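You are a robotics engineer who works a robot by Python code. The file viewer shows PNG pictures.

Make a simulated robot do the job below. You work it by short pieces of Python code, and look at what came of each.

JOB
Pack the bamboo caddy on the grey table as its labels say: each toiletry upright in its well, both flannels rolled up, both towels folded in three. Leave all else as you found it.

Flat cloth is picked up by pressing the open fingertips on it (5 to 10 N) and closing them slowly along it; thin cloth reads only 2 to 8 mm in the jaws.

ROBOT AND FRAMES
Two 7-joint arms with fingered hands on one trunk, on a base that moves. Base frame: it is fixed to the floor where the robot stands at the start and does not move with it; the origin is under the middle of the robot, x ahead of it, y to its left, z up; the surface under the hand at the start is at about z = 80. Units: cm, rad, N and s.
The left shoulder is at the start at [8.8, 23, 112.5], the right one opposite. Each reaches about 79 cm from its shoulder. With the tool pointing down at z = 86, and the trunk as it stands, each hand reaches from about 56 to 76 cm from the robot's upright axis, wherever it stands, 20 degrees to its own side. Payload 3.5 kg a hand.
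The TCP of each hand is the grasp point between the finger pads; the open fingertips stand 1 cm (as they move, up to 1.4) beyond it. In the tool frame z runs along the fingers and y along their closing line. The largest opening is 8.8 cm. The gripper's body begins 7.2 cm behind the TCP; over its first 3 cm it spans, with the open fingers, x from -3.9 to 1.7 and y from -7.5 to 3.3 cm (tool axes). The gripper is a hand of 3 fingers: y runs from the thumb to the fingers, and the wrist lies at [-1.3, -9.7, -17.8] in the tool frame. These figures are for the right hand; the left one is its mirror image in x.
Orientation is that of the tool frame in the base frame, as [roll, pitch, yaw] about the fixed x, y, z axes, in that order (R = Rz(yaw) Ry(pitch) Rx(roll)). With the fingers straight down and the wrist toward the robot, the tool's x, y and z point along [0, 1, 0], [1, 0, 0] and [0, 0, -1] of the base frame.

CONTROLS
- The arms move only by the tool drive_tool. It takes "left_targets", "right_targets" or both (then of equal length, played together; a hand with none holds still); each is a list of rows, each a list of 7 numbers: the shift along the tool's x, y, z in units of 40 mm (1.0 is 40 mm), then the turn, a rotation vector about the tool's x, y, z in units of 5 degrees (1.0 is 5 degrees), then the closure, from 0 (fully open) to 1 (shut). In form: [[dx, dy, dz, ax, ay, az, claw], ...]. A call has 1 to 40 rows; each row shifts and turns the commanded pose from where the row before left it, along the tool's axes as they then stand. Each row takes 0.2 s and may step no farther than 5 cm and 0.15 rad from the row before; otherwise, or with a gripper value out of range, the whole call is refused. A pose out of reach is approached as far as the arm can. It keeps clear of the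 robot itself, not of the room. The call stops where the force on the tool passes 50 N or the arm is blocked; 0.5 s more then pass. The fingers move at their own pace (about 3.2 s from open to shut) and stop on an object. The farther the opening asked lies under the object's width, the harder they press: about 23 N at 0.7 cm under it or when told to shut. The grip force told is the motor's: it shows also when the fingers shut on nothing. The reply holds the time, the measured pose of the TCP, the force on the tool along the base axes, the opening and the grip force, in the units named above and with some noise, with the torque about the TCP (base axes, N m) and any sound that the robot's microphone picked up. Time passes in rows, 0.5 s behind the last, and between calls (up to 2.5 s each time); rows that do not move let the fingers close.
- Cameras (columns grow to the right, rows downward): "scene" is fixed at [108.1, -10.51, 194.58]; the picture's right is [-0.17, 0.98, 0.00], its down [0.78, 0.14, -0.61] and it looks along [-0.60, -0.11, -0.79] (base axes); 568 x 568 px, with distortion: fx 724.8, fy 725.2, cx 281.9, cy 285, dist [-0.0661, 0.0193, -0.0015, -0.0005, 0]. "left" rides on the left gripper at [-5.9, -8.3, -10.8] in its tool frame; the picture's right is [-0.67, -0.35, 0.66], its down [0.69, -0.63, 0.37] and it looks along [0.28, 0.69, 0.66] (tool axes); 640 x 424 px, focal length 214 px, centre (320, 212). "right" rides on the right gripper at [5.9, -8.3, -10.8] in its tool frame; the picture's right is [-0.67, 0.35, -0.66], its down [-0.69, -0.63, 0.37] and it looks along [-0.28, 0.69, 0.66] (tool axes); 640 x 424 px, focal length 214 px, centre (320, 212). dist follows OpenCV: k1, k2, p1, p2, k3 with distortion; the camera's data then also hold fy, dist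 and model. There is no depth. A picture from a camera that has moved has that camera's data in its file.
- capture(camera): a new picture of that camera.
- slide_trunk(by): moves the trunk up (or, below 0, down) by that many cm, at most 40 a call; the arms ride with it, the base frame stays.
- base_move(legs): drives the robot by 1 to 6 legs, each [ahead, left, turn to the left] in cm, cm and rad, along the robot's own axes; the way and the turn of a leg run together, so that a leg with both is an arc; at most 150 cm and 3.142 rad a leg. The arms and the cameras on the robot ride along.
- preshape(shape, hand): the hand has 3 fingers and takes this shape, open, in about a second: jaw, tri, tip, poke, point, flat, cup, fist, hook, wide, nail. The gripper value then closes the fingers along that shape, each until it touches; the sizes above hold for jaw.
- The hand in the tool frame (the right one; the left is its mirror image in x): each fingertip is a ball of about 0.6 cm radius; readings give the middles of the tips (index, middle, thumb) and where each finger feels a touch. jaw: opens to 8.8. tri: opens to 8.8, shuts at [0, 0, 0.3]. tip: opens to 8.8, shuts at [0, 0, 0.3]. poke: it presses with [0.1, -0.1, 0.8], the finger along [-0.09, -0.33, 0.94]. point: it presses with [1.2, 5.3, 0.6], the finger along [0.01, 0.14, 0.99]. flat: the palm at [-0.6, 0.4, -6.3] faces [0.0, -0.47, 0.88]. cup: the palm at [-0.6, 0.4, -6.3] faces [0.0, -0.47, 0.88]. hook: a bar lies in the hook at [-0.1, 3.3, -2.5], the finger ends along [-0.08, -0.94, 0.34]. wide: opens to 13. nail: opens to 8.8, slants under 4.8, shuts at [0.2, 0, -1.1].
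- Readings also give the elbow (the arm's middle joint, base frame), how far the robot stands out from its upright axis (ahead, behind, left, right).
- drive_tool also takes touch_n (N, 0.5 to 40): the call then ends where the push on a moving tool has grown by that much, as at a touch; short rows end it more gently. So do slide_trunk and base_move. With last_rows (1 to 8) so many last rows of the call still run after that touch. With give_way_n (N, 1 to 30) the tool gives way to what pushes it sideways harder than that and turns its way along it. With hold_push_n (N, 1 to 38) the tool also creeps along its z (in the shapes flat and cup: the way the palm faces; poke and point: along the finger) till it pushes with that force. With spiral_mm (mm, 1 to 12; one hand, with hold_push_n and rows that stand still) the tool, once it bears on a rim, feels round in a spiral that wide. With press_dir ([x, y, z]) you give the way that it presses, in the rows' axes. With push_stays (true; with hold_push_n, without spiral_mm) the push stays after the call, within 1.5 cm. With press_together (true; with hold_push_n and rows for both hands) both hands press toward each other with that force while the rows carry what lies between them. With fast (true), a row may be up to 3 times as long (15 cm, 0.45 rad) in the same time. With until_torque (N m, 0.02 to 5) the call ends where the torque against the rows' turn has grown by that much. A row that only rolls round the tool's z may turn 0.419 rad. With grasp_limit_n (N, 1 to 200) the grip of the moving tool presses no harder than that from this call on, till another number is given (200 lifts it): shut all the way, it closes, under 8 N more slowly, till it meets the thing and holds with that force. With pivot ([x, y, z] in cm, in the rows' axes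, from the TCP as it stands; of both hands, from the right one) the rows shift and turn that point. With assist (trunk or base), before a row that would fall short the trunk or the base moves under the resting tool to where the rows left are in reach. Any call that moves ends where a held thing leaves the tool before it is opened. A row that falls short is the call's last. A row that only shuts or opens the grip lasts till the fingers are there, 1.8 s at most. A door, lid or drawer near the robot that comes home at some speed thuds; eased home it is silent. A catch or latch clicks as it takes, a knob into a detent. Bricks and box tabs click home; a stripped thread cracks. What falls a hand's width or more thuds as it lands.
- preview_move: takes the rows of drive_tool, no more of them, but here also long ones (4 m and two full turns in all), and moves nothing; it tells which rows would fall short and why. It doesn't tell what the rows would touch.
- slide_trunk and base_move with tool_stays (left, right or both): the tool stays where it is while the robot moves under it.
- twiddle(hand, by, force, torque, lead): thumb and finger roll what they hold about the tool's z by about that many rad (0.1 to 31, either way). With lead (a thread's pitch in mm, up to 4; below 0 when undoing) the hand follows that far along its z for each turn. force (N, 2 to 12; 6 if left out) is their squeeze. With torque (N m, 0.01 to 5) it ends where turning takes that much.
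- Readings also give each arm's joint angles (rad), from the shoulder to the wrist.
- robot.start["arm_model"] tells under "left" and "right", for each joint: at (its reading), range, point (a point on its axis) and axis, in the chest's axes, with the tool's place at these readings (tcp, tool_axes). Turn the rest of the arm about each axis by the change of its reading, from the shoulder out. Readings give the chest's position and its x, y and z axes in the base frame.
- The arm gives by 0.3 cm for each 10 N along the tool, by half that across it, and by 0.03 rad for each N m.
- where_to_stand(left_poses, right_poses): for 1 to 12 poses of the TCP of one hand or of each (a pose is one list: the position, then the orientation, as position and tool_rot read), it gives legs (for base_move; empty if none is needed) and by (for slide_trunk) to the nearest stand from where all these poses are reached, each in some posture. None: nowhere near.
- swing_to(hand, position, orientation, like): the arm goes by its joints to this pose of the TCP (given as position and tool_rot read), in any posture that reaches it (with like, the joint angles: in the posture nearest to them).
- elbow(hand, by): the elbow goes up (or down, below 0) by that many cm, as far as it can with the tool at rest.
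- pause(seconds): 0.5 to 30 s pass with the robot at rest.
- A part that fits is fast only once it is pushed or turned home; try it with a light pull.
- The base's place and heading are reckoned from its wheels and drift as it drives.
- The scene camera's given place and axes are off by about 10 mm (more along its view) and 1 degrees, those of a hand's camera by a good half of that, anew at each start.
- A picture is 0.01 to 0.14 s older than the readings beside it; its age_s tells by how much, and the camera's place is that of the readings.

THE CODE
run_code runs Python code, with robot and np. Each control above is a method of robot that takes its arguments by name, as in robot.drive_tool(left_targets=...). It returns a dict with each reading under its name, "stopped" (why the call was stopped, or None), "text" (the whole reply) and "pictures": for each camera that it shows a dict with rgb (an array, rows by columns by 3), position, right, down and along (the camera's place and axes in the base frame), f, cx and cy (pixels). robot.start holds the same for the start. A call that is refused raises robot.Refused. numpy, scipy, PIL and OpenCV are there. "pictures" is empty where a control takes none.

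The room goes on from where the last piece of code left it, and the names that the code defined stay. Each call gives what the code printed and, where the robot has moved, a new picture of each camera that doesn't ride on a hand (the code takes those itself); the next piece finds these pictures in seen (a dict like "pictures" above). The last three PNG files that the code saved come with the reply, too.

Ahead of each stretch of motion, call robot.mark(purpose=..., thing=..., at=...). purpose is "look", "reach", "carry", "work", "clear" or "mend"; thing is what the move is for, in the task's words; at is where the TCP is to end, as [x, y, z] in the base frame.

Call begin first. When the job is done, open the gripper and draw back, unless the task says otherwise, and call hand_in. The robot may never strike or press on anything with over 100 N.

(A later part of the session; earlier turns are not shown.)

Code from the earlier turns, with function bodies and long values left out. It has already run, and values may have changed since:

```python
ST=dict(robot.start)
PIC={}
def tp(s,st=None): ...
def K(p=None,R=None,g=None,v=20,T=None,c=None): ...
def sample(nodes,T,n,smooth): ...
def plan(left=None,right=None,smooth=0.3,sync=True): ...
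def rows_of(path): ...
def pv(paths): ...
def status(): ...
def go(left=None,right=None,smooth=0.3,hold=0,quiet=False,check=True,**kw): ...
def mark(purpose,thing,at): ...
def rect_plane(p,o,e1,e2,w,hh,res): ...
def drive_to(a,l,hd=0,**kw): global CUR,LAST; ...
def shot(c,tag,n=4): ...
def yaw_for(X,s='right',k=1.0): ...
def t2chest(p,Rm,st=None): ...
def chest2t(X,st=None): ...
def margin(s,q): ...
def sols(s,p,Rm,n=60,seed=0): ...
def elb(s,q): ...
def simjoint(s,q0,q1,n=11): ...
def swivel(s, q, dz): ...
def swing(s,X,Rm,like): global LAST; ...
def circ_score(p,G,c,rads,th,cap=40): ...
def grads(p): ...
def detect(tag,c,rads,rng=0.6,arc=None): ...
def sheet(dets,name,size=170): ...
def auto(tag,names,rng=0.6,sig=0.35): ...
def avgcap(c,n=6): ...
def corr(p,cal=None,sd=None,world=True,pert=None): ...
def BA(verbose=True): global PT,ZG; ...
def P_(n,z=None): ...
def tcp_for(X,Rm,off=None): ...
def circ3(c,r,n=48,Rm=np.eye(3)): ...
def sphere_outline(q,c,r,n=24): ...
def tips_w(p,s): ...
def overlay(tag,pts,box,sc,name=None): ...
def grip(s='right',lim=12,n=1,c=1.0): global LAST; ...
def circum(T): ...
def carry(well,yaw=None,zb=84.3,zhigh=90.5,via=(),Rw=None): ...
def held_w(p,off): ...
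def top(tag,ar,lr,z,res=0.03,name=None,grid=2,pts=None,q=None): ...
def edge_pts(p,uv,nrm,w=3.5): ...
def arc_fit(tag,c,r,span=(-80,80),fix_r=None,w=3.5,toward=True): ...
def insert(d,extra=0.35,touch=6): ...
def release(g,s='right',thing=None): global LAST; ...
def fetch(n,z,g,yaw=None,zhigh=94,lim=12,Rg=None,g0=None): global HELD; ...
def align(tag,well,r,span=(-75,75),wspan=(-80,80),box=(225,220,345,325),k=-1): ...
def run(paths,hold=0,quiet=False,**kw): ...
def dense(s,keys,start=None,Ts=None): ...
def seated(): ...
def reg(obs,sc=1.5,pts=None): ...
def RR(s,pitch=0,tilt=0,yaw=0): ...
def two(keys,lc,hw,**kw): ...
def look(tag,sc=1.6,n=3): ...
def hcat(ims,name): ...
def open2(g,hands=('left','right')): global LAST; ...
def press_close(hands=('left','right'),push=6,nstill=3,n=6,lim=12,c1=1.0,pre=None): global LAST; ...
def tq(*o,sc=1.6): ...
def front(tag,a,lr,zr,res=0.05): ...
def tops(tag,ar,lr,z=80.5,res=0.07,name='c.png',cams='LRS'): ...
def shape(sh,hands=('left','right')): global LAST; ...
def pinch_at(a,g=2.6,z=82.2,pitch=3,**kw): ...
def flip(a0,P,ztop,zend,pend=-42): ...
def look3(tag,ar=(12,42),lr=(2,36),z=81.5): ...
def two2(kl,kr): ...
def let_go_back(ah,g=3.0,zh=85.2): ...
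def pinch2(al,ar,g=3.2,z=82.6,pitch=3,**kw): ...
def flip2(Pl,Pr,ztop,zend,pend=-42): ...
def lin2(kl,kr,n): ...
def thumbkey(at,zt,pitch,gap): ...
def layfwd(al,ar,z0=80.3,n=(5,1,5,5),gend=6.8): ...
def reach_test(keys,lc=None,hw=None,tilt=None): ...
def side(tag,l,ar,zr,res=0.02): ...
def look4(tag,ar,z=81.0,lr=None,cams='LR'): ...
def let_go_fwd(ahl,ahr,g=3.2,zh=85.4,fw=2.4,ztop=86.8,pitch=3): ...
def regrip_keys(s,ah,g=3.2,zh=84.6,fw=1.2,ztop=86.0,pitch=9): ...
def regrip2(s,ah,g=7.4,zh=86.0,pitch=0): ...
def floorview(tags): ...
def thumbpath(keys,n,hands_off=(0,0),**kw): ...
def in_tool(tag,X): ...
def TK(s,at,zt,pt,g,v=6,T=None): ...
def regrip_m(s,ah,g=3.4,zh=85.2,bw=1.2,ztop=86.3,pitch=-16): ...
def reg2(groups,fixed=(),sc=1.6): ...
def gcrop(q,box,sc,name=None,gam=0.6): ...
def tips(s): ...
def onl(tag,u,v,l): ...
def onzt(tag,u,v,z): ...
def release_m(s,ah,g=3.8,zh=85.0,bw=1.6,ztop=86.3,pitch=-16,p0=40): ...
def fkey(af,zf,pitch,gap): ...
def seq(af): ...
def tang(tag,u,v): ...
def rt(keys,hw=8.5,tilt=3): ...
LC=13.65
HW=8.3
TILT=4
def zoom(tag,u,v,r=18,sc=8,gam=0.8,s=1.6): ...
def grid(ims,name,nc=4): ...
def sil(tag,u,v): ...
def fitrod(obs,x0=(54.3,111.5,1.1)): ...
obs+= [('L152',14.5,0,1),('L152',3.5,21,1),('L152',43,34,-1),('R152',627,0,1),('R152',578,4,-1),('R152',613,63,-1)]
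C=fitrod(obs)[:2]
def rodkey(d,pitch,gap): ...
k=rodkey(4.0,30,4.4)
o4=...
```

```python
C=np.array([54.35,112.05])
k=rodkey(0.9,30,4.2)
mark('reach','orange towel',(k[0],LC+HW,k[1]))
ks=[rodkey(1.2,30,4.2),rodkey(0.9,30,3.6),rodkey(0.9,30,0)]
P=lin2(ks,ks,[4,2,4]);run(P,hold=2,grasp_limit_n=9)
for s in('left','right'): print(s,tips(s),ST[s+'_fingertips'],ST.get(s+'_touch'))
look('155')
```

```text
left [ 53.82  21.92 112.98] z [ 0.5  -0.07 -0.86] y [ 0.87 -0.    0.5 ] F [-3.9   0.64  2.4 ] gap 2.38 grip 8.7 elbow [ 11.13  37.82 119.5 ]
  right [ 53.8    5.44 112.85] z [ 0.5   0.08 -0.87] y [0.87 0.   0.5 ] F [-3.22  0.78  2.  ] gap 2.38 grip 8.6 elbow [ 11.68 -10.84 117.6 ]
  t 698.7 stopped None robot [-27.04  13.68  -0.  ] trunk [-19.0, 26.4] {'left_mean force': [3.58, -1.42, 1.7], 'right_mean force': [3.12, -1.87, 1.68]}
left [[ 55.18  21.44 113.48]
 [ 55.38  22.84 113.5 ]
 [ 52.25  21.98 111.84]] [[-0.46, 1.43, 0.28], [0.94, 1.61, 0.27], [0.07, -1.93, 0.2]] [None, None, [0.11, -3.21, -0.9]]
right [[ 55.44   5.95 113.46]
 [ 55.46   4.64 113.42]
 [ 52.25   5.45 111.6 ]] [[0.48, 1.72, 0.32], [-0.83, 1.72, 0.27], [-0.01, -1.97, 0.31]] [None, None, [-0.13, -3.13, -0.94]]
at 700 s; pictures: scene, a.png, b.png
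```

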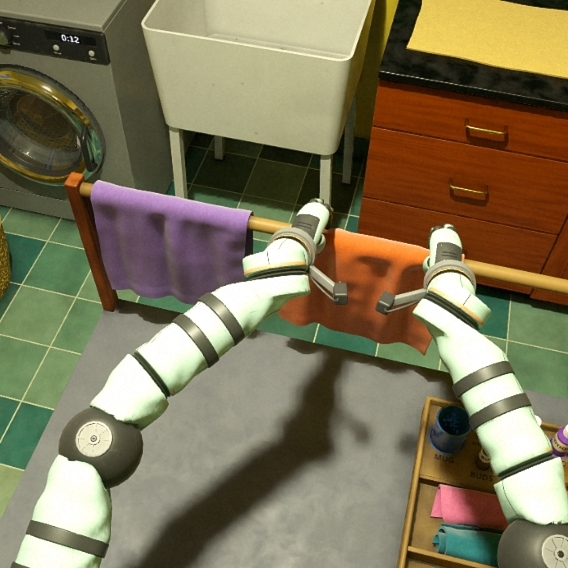

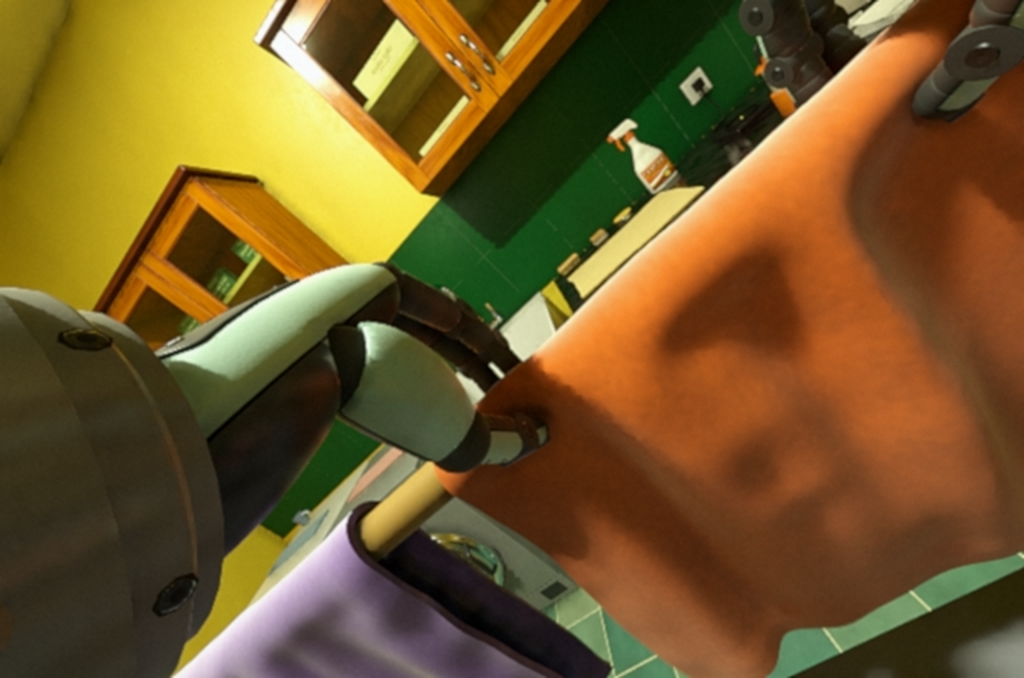

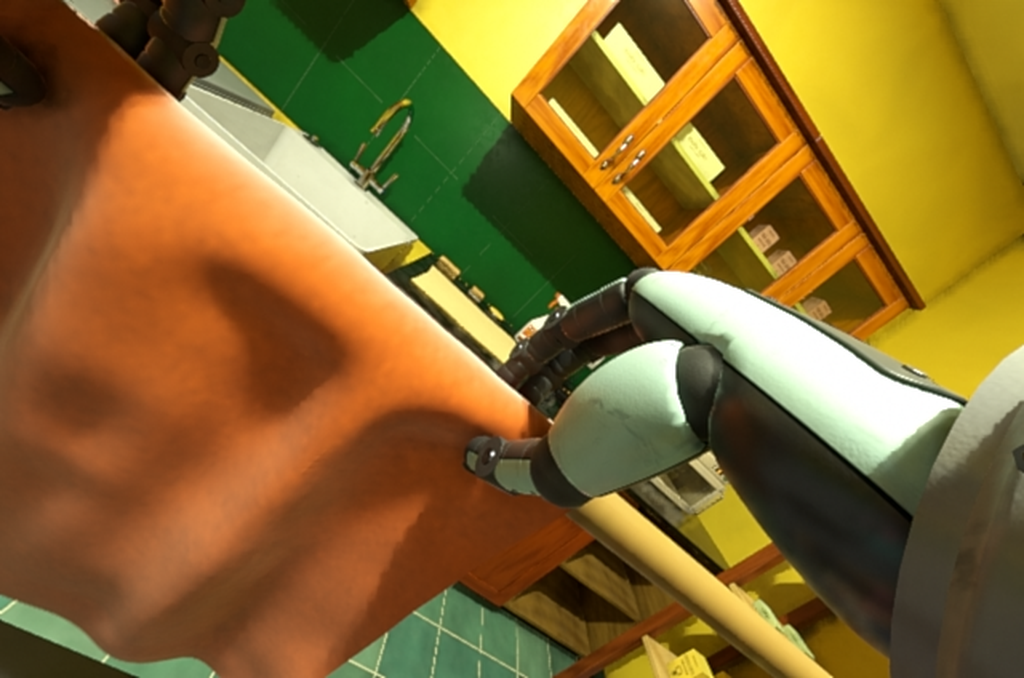

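```python
for s in('left','right'): ST.pop(s+'_touch',None)
mark('work','orange towel',(53,LC+HW,114.4))
ks=[rodkey(2.2,30,0),rodkey(2.9,30,0)]
P=lin2(ks,ks,[9,5]);run(P,hold=1,grasp_limit_n=12)
for s in('left','right'): print(s,tips(s),ST[s+'_fingertips'],ST.get(s+'_touch'))
look('156')
```

```text
left [ 52.97  21.91 114.54] z [ 0.5  -0.06 -0.86] y [ 0.87 -0.    0.5 ] F [ 0.16  0.24 -0.8 ] gap 0.78 grip 12.1 elbow [ 10.9  39.  120.5]
  right [ 52.93   5.43 114.47] z [ 0.5   0.08 -0.87] y [ 0.87 -0.    0.5 ] F [1.55 0.92 0.  ] gap 0.87 grip 12.4 elbow [ 11.49 -11.9  118.4 ]
  t 702.9 stopped None robot [-27.04  13.68  -0.  ] trunk [-19.0, 26.4] {}
left [[ 53.7   21.47 114.63]
 [ 53.91  22.85 114.79]
 [ 52.32  21.92 113.92]] [[-0.42, 0.68, 0.31], [0.95, 0.93, 0.19], [0.02, -0.88, 0.21]] None
right [[ 53.78   5.95 114.74]
 [ 53.93   4.53 114.71]
 [ 52.35   5.4  114.05]] [[0.51, 0.87, 0.23], [-0.92, 0.99, 0.22], [-0.04, -0.71, 0.08]] None
at 703 s; pictures: scene, a.png, b.png
```

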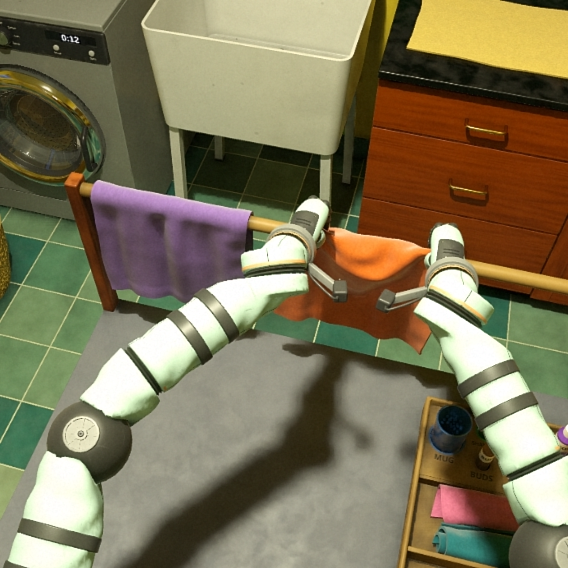

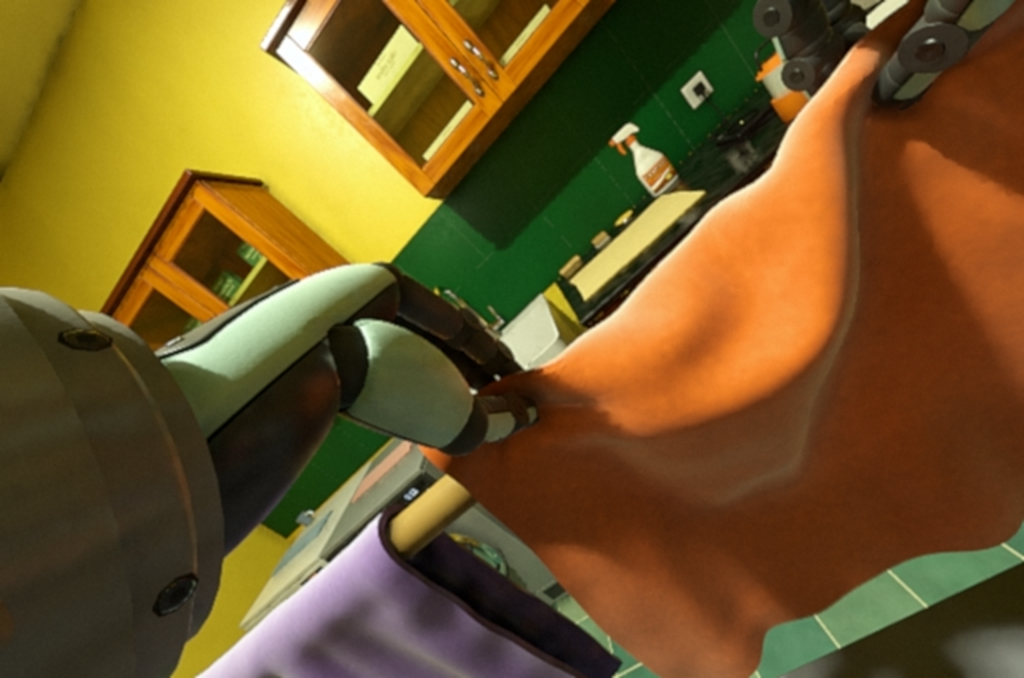

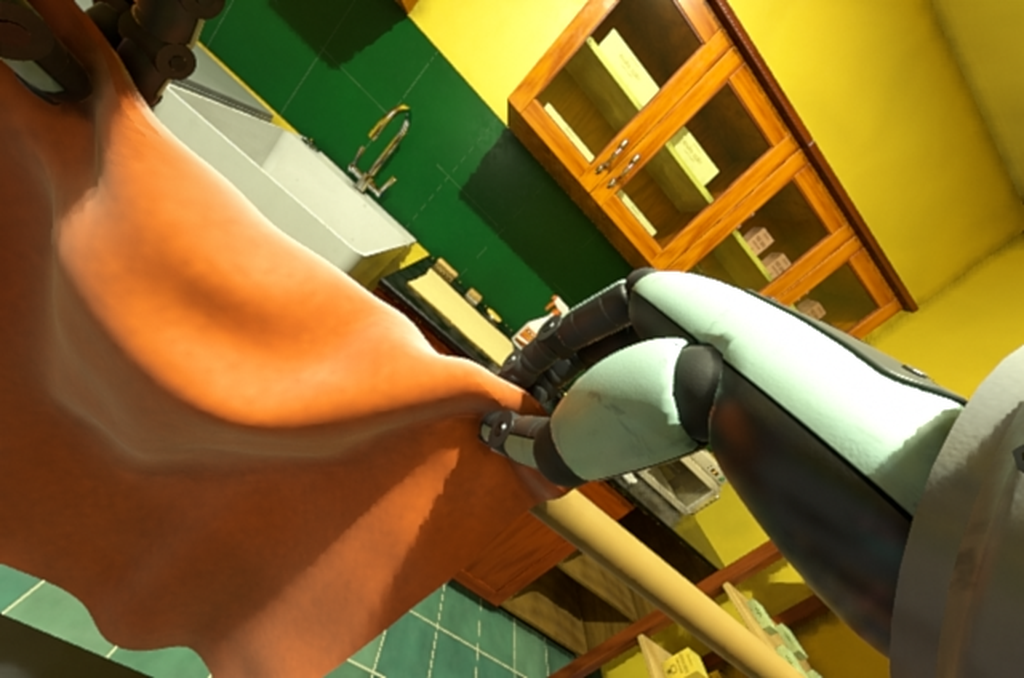

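```python
mark('work','orange towel',(49.8,LC+HW,108.4))
HW=8.4
go(**two([(51.0,113.5,33,0,8),(49.9,111.0,37,0,9),(49.8,108.4,40,0,8)],LC,HW,tilt=TILT),smooth=0.3,grasp_limit_n=18)
for s in('left','right'): print(s,tips(s),ST[s+'_fingertips'])
look('157')
```

```text
left [ 49.72  22.08 108.35] z [ 0.64 -0.08 -0.77] y [0.77 0.   0.64] F [0.18 0.65 2.  ] gap 0.5 grip 17.7 elbow [ 10.51  45.45 117.3 ]
  right [ 49.78   5.23 108.41] z [ 0.64  0.07 -0.77] y [0.77 0.   0.64] F [-1.2   0.37  1.4 ] gap 0.73 grip 17.9 elbow [ 10.82 -18.15 113.9 ]
  t 704.8 stopped None robot [-27.04  13.68  -0.  ] trunk [-19.0, 26.4] {}
left [[ 50.39  21.97 108.54]
 [ 50.49  22.98 108.56]
 [ 49.26  22.18 107.72]] [[-0.09, 0.64, 0.3], [0.92, 0.73, 0.26], [0.11, -0.75, 0.18]]
right [[ 50.56   5.72 108.71]
 [ 50.72   4.33 108.83]
 [ 49.36   5.28 107.94]] [[0.47, 0.8, 0.3], [-0.92, 0.99, 0.22], [0.05, -0.62, 0.1]]
at 706 s; pictures: scene, a.png, b.png
```

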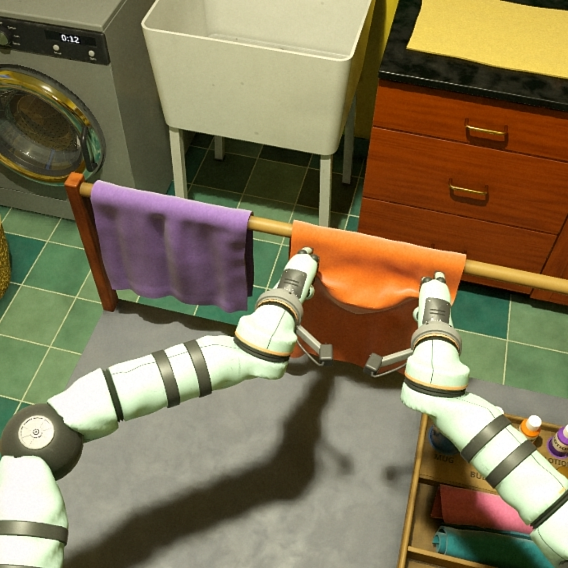

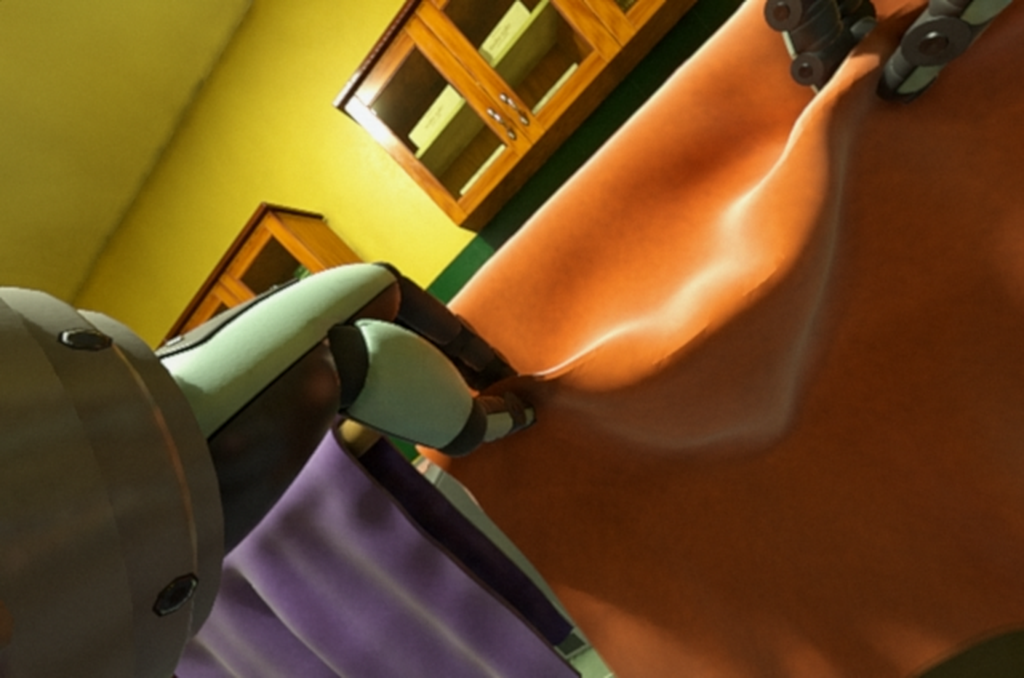

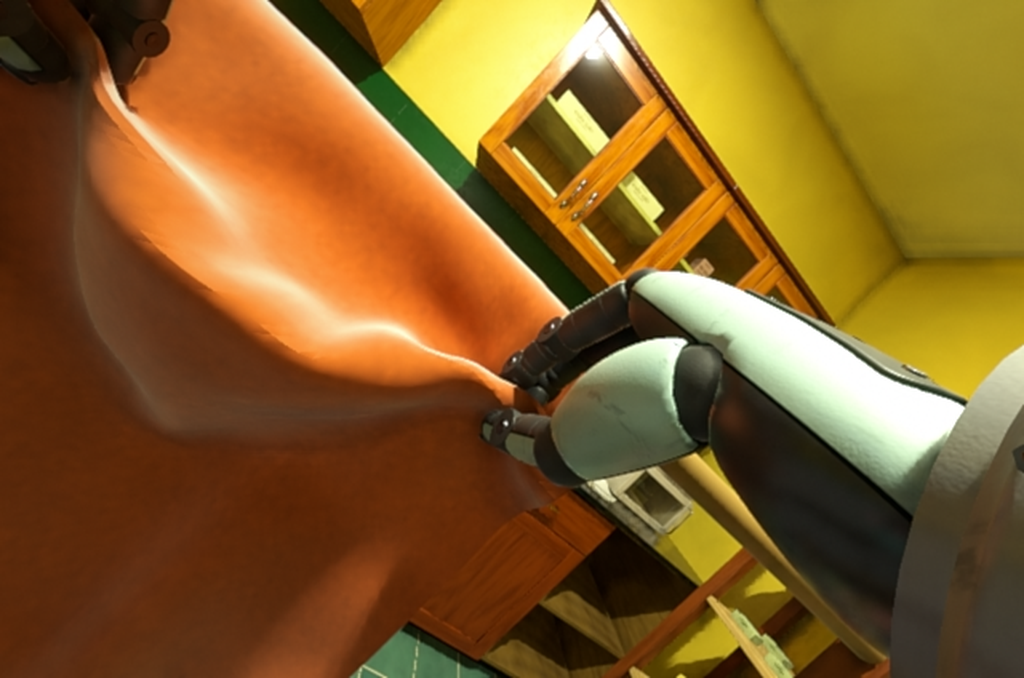

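```python
def one(s,keys,hw=None):
    sg=1 if s=='left' else -1
    return {s:[K([k[0],LC+sg*(hw or HW),k[1]],RR(s,k[2],TILT),g=k[3],v=k[4]) for k in keys]}
def lin1(s,ks,n):
    return {s:lin2(ks,ks,n)[s]}
def cat(P,Q): return {s:P[s]+Q[s][1:] for s in P}
def reclamp(s,pitch=30,stop=False):
    k=rodkey(0.9,pitch,4.2);sg=1 if s=='left' else -1
    mark('reach',THING,(k[0],LC+sg*HW,k[1]))
    p=tp(s)[0]
    P=plan(**one(s,[(p[0]-1.0,p[2]+.2,40,2.6,1.5),(p[0]-1.8,p[2]+3.6,36,4.2,12),(50.6,115.8,pitch,4.4,14),rodkey(3.4,pitch,4.4)+(10,)]+([] if stop else [rodkey(1.0,pitch,4.2)+(6,)])),smooth=0.3)
    if not stop:
        p,Rm,c=P[s][-1];P[s]+=[(p,Rm,c+(1-c)*f) for f in(0.25,0.5,0.75,1,1,1)]
    print(len(P[s]),pv(P)['text'][:25]);run(P,grasp_limit_n=9)
THING='orange towel'
reclamp('left')
for s in('left','right'): print(s,tips(s),ST[s+'_fingertips'])
look('158')
```

```text
19 every row is in reach
lef
  left [ 53.76  22.03 113.16] z [ 0.5  -0.06 -0.86] y [ 0.86 -0.    0.5 ] F [-3.65 -0.13  1.1 ] gap 2.02 grip 8.9 elbow [ 11.07  38.11 119.7 ]
  right [ 49.67   5.23 108.47] z [ 0.64  0.07 -0.77] y [0.77 0.   0.64] F [-0.51 -0.    1.6 ] gap 0.73 grip 18.5 elbow [ 10.8  -18.05 113.9 ]
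  t 711.2 stopped None robot [-27.04  13.68  -0.  ] trunk [-19.0, 26.4] {'left_mean force': [2.21, -0.28, 0.33], 'right_mean force': [0.52, -0.03, 1.66]}
left [[ 55.1   21.53 113.62]
 [ 55.17  22.97 113.68]
 [ 52.36  22.   112.  ]] [[-0.48, 1.39, 0.31], [0.95, 1.48, 0.2], [-0.01, -1.79, 0.3]]
right [[ 50.46   5.72 108.77]
 [ 50.62   4.33 108.89]
 [ 49.26   5.28 108.  ]] [[0.47, 0.8, 0.3], [-0.92, 0.99, 0.22], [0.05, -0.62, 0.1]]
at 713 s; pictures: scene, a.png, b.png
```

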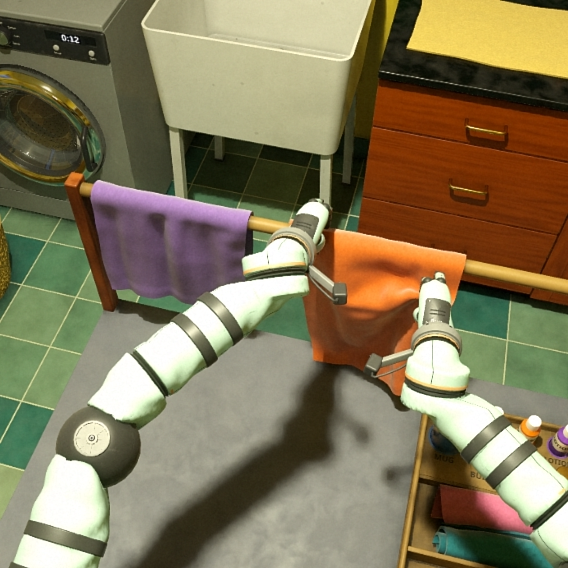

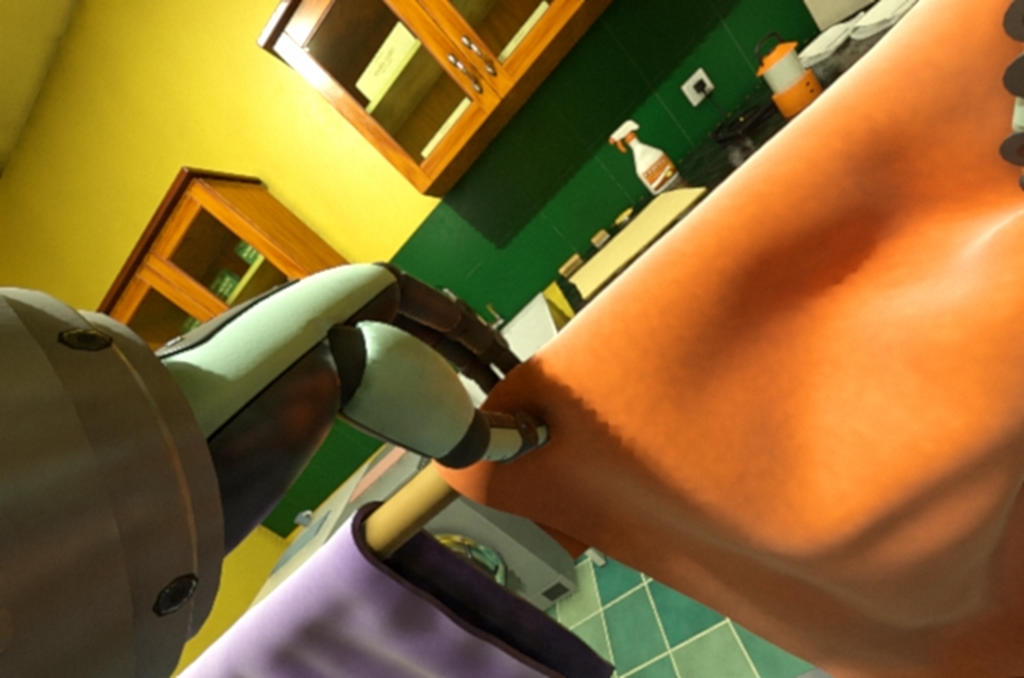

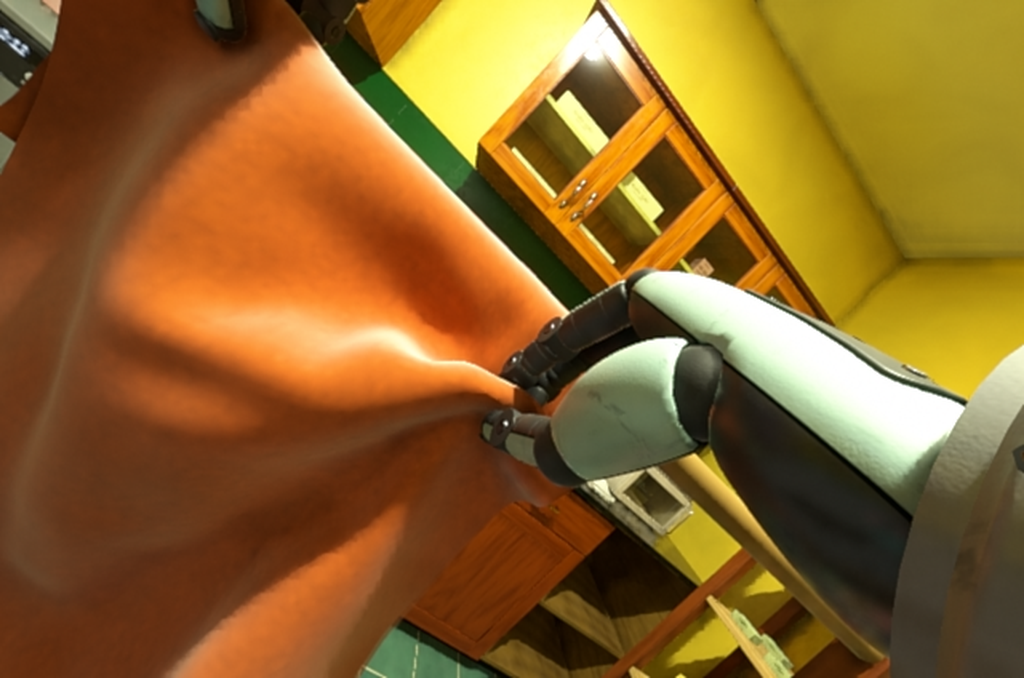

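```python
print('back left corner',tq(('L158',576,558),('R158',12,137)), onl('L158',576/1.6,558/1.6,26))
def reclamp(s,pitch=30,d=0.8):
    k=rodkey(d,pitch,4.2);sg=1 if s=='left' else -1
    mark('reach',THING,(k[0],LC+sg*HW,k[1]))
    p=tp(s)[0]
    P=plan(**one(s,[(p[0]-1.0,p[2]+.2,40,2.6,1.5),(p[0]-1.8,p[2]+3.6,36,4.2,12),(50.6,115.8,pitch,4.4,14),rodkey(3.4,pitch,4.4)+(10,),rodkey(d,pitch,4.2)+(6,)]),smooth=0.3)
    p,Rm,c=P[s][-1];P[s]+=[(p,Rm,c+(1-c)*f) for f in(0.1,0.3,0.6,1,1,1)]
    print(len(P[s]),pv(P)['text'][:25]);run(P,grasp_limit_n=9)
reclamp('right')
for s in('left','right'): print(s,tips(s),ST[s+'_fingertips'])
look('159')
```

```text
back left corner (array([ 55.45,  27.4 , 102.26]), [0.26, 0.26]) [ 53.15  26.   104.53]
19 every row is in reach
rig
  left [ 53.69  22.   113.23] z [ 0.5  -0.07 -0.86] y [ 0.86 -0.    0.5 ] F [-3.67 -0.54  1.5 ] gap 2.02 grip 8.7 elbow [ 11.09  38.02 119.7 ]
  right [ 53.9    5.26 112.81] z [ 0.5   0.07 -0.86] y [ 0.86 -0.01  0.51] F [-3.39  0.13  0.5 ] gap 2.21 grip 9.2 elbow [ 11.68 -10.84 117.7 ]
  t 718.2 stopped None robot [-27.04  13.68  -0.  ] trunk [-19.0, 26.4] {'left_mean force': [4.08, -0.16, 1.54], 'right_mean force': [2.13, -0.13, -0.08]}
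left [[ 55.03  21.65 113.73]
 [ 55.    22.93 113.79]
 [ 52.3   21.97 112.07]] [[-0.33, 1.41, 0.27], [0.94, 1.41, 0.11], [-0.01, -1.79, 0.3]]
right [[ 55.33   5.69 113.3 ]
 [ 55.47   4.24 113.23]
 [ 52.17   5.32 111.4 ]] [[0.42, 1.48, 0.33], [-1.04, 1.57, 0.36], [0.03, -2.21, 0.34]]
at 718 s; pictures: scene, a.png, b.png
```

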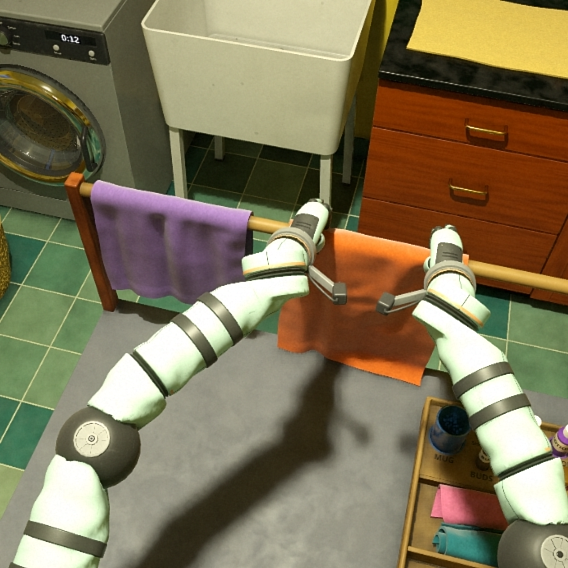

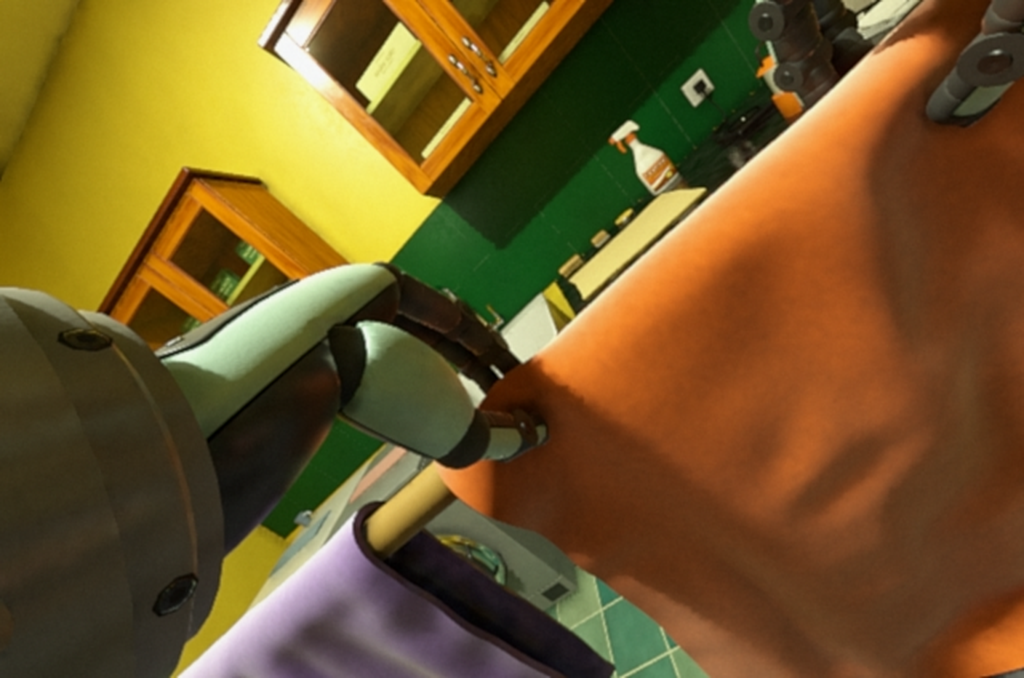

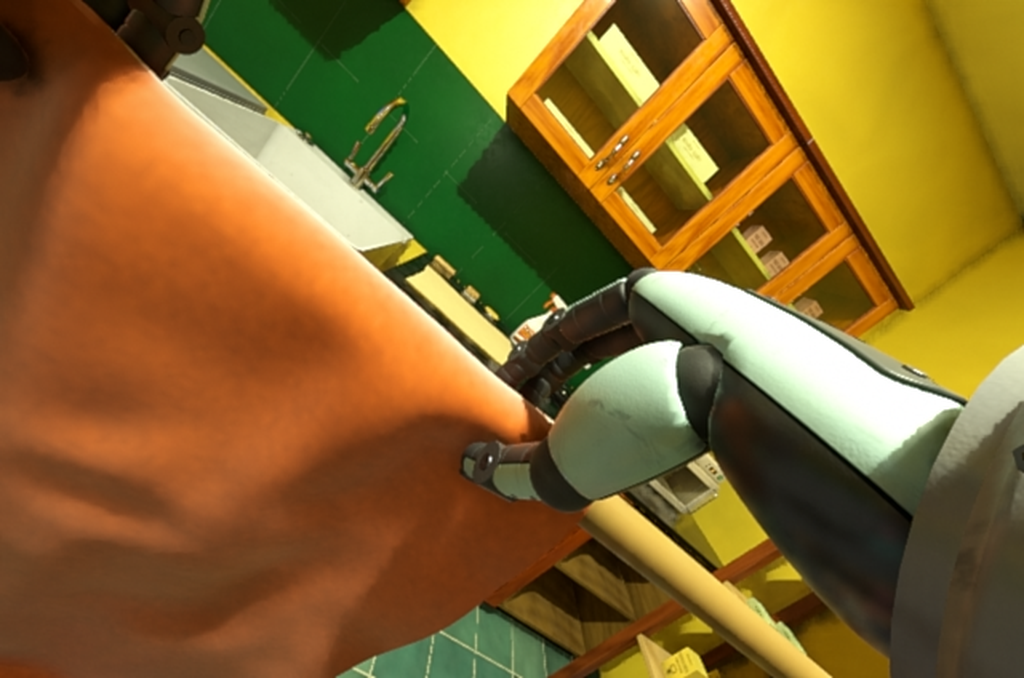

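```python
gcrop(PIC['S159'],(265,320,455,410),6,'a.png',0.7)
gcrop(PIC['S158'],(265,320,455,410),6,'b.png',0.7)
hcat([zoom('L158',570,545,30,8,0.6),zoom('R158',40,120,30,8,0.6)],'c.png')
for z in(80.5,82,84): print(z,onzt('S159',278,349.5,z),onzt('S159',420,384,z),onzt('S159',350,366,z))
```

```text
80.5 [52.47 27.84 80.5 ] [52.    1.47 80.5 ] [52.45 14.34 80.5 ]
82 [51.57 27.61 82.  ] [51.1   1.59 82.  ] [51.54 14.29 82.  ]
84 [50.36 27.31 84.  ] [49.91  1.75 84.  ] [50.34 14.22 84.  ]
at 718 s; pictures: a.png, b.png, c.png
```

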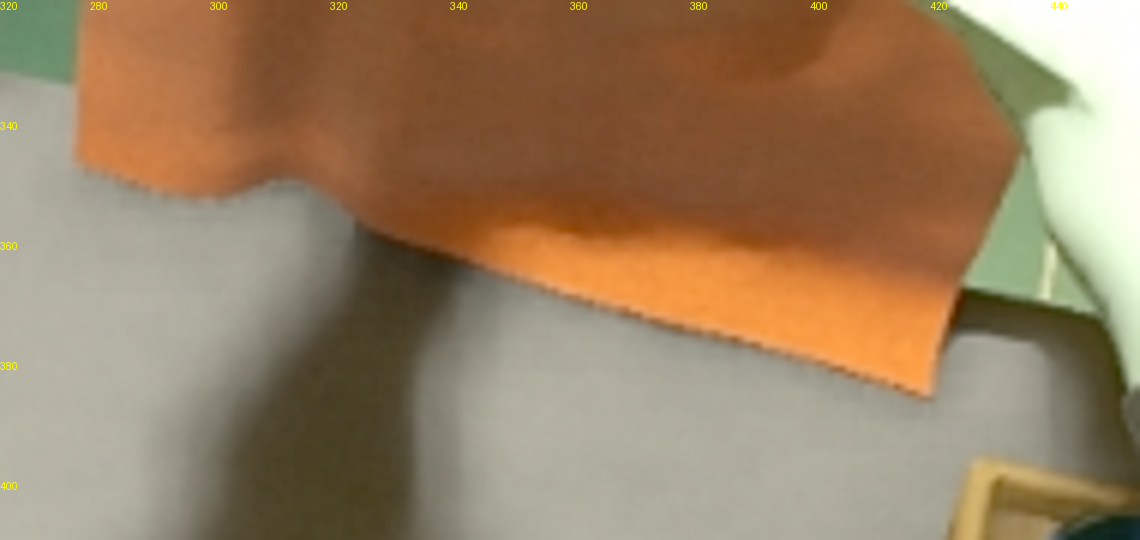

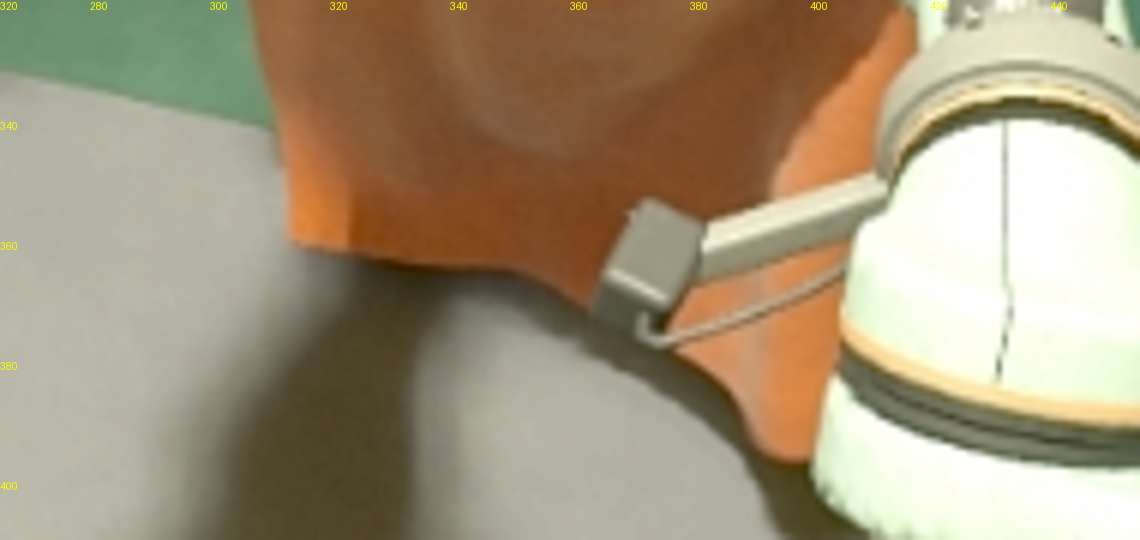

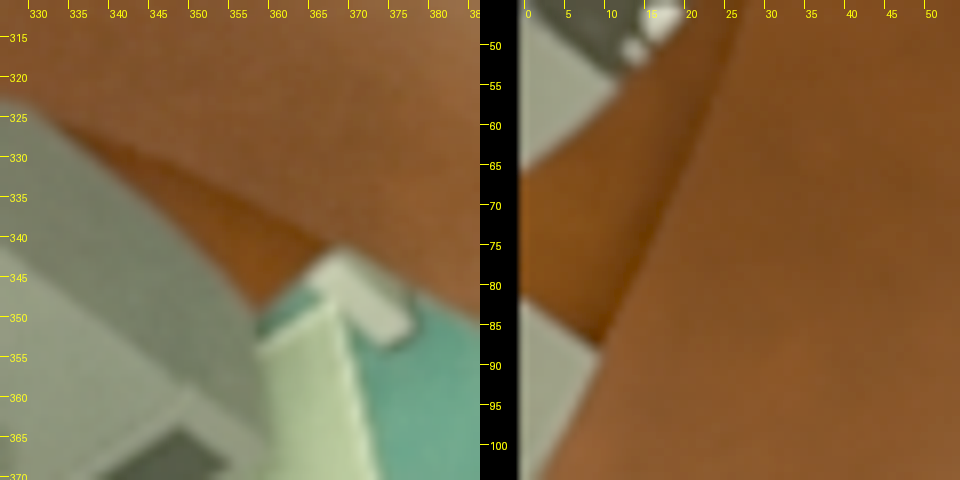

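```python
print('back left corner',tq(('L158',358.5,350),('R158',-10,75.5),sc=1))
gcrop(PIC['R159'],(200,290,400,424),5,'a.png',0.55)
gcrop(PIC['S159'],(400,230,490,390),6,'b.png',0.7)
gcrop(PIC['S157'],(400,230,490,390),6,'c.png',0.7)
print([onzt('S159',u,v,80.6) for u,v in[(276,345.5),(419,385),(424,366),(360,357),(390,359)]])
```

```text
back left corner (array([ 55.  ,  27.59, 102.46]), [0.0, 0.0])
[array([53.15, 28.4 , 80.6 ]), array([51.7 ,  1.62, 80.6 ]), array([55.83,  1.3 , 80.6 ]), array([54.72, 12.94, 80.6 ]), array([55.71,  7.55, 80.6 ])]
at 718 s; pictures: a.png, b.png, c.png
```

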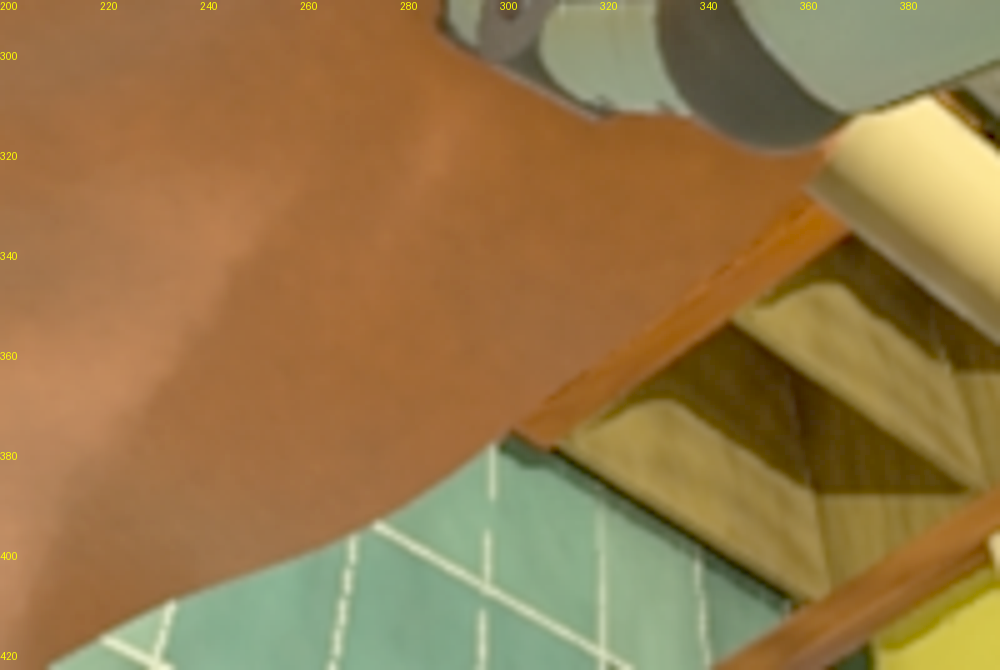

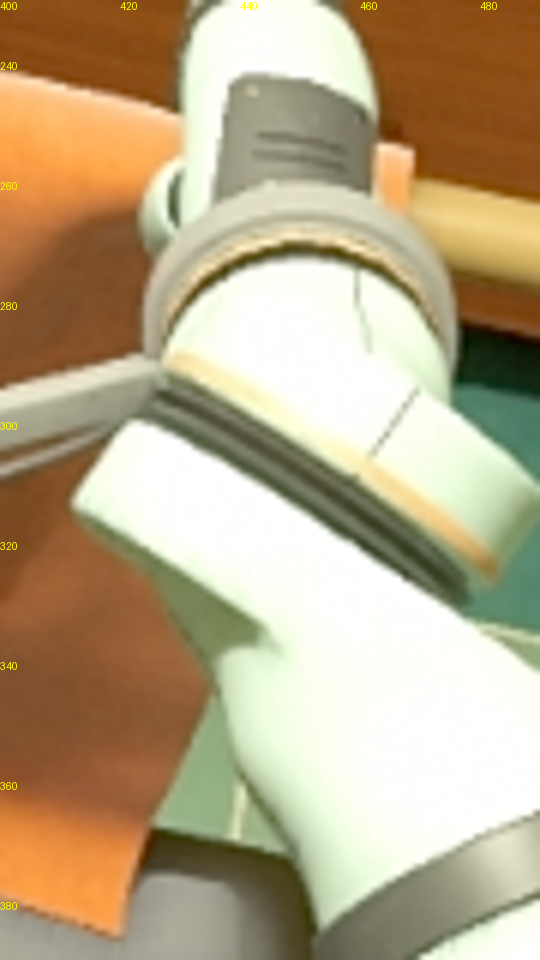

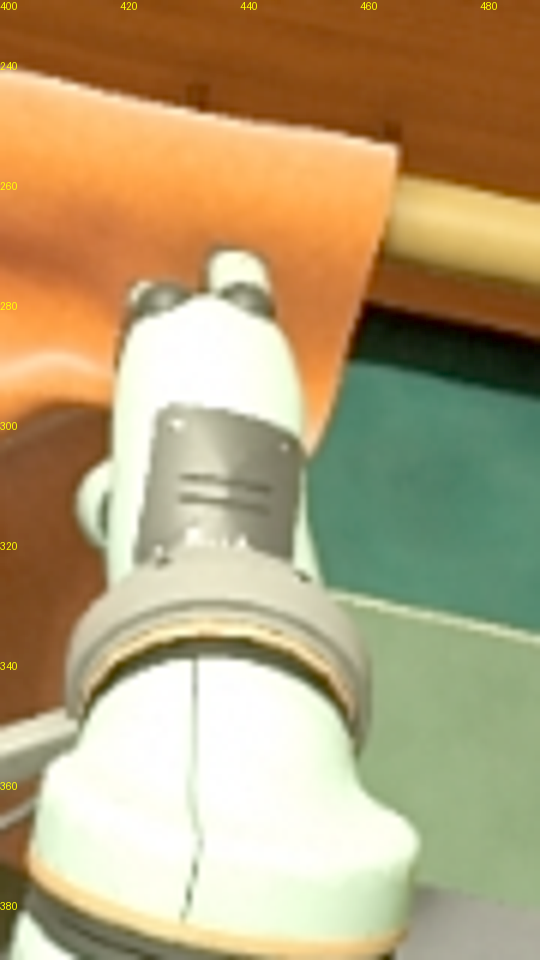

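```python
C=np.array([54.15,111.95])
def tkey(th,Rr,pitch,gap):
    p=np.radians(pitch);t=np.radians(th);y=np.array([np.cos(p),np.sin(p)]);z=np.array([np.sin(p),-np.cos(p)])
    T=C+Rr*np.array([-np.sin(t),np.cos(t)]);q=T+(gap/2+0.6)*y-0.3*z;return (q[0],q[1],pitch,gap)
def ang(s):
    t=tips(s)[2];d=t[[0,2]]-C;return np.degrees(np.arctan2(-d[0],d[1])),np.linalg.norm(d)
print(ang('left'),ang('right'))
kl=[tkey(th,1.75,30,2.4) for th in np.linspace(ang('left')[0]-6,-12,8)]
kr=[tkey(th,1.75,p,2.5) for th,p in zip(np.linspace(ang('right')[0]-6,-28,8),np.linspace(30,24,8))]
print(np.round(kl,2));print(np.round(kr,2))
P=lin2(kl,kr,[2]+[1]*7);print(pv(P)['text'])
```

```text
(np.float64(86.28871619197942), np.float64(1.8538878067455977)) (np.float64(105.5241109967542), np.float64(2.0549695861496304))
[[ 53.83 113.41  30.     2.4 ]
 [ 53.95 113.79  30.     2.4 ]
 [ 54.14 114.14  30.     2.4 ]
 [ 54.42 114.44  30.     2.4 ]
 [ 54.75 114.66  30.     2.4 ]
 [ 55.12 114.81  30.     2.4 ]
 [ 55.52 114.86  30.     2.4 ]
 [ 55.92 114.82  30.     2.4 ]]
[[ 53.88 112.85  30.     2.5 ]
 [ 53.89 113.38  29.14   2.5 ]
 [ 54.08 113.88  28.29   2.5 ]
 [ 54.42 114.31  27.43   2.5 ]
 [ 54.89 114.61  26.57   2.5 ]
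 [ 55.43 114.75  25.71   2.5 ]
 [ 56.   114.72  24.86   2.5 ]
 [ 56.54 114.52  24.     2.5 ]]
left hand would fall short: row 9 (row 9: the arm is stretched; short by 0.4 cm and 0.0 rad; the last pose is in reach with the trunk moved by -5.0 cm; with assist the robot looks for a place from which the rows are in reach)
right hand would fall short: row 7, 8, 9 (row 7: the arm is stretched; short by 0.6 cm and 0.017 rad; no clear posture reaches the last pose from here; it does with the base 10.0 cm ahead and 0.0 to the left; with assist the robot looks for a place from which the rows are in reach)
left fingertips at the last pose, as now bent (base frame): [[30.1, -3.6, 115.4], [29.8, -4.9, 115.4], [32.7, -4.5, 113.8]]
right fingertips at the last pose, as now bent (base frame): [[32.4, 12.1, 114.8], [32.5, 13.6, 114.8], [35.8, 12.0, 113.3]]
at 718 s; pictures: scene
```

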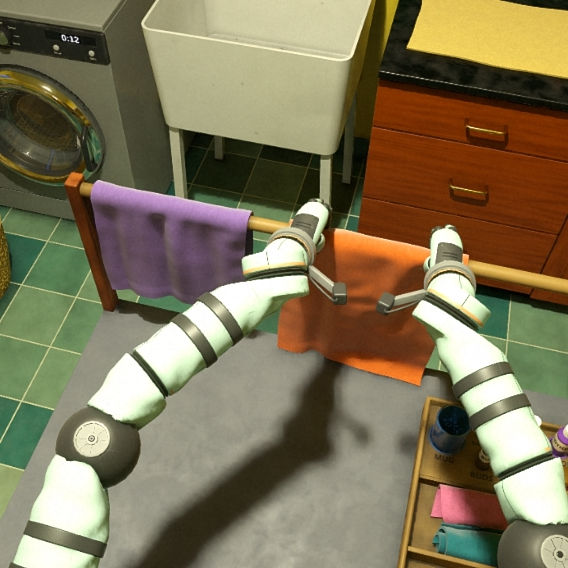

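```python
kl=[tkey(th,r,p,2.4) for th,p,r in zip(np.linspace(ang('left')[0]-6,-10,8),np.linspace(30,38,8),np.linspace(1.72,1.8,8))]
kr=[tkey(th,r,p,2.5) for th,p,r in zip(np.linspace(ang('right')[0]-6,-22,8),np.linspace(30,42,8),np.linspace(1.8,1.85,8))]
P=lin2(kl,kr,[2]+[1]*7);t=pv(P)['text'];print(t[:400])
if t.startswith('every'):
    mark('mend','orange towel',(kl[-1][0],LC+HW,kl[-1][1]))
    run(P,hold=1)
    print(ang('left'),ang('right'))
    for s in('left','right'): print(s,tips(s),ST[s+'_fingertips'],ST.get(s+'_touch'))
    look('160')
```

```text
every row is in reach
left fingertips at the last pose, as now bent (base frame): [[30.4, -3.7, 115.8], [30.1, -4.9, 115.8], [32.7, -4.5, 113.8]]
right fingertips at the last pose, as now bent (base frame): [[33.1, 12.0, 115.9], [33.2, 13.5, 115.8], [35.8, 11.9, 113.4]]
  left [ 55.8   22.07 115.24] z [ 0.62 -0.06 -0.79] y [ 0.79 -0.    0.62] F [-0.04 -1.84  0.4 ] gap 2.18 grip 0.1 elbow [ 11.19  37.02 119.5 ]
  right [ 56.19   5.23 115.07] z [ 0.66  0.07 -0.74] y [0.75 0.   0.67] F [0.2  0.04 2.3 ] gap 2.35 grip 0.1 elbow [ 11.76 -10.72 117.2 ]
  t 720.7 stopped None robot [-27.03  13.68  -0.  ] trunk [-19.0, 26.4] {}
(np.float64(-12.38075692880727), np.float64(2.0988091861815334)) (np.float64(-26.188110697480845), np.float64(2.0393381279228784))
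left [[ 57.43  21.55 116.05]
 [ 57.42  22.96 116.13]
 [ 54.6   22.08 114.  ]] [[-0.48, 1.79, 0.4], [0.92, 1.82, 0.24], [0.02, -1.71, 0.23]] None
right [[ 57.75   5.76 116.15]
 [ 57.77   4.24 116.04]
 [ 55.05   5.24 113.78]] [[0.51, 1.88, 0.27], [-1.02, 1.82, 0.26], [0.0, -1.71, 0.2]] None
at 722 s; pictures: scene, a.png, b.png
```

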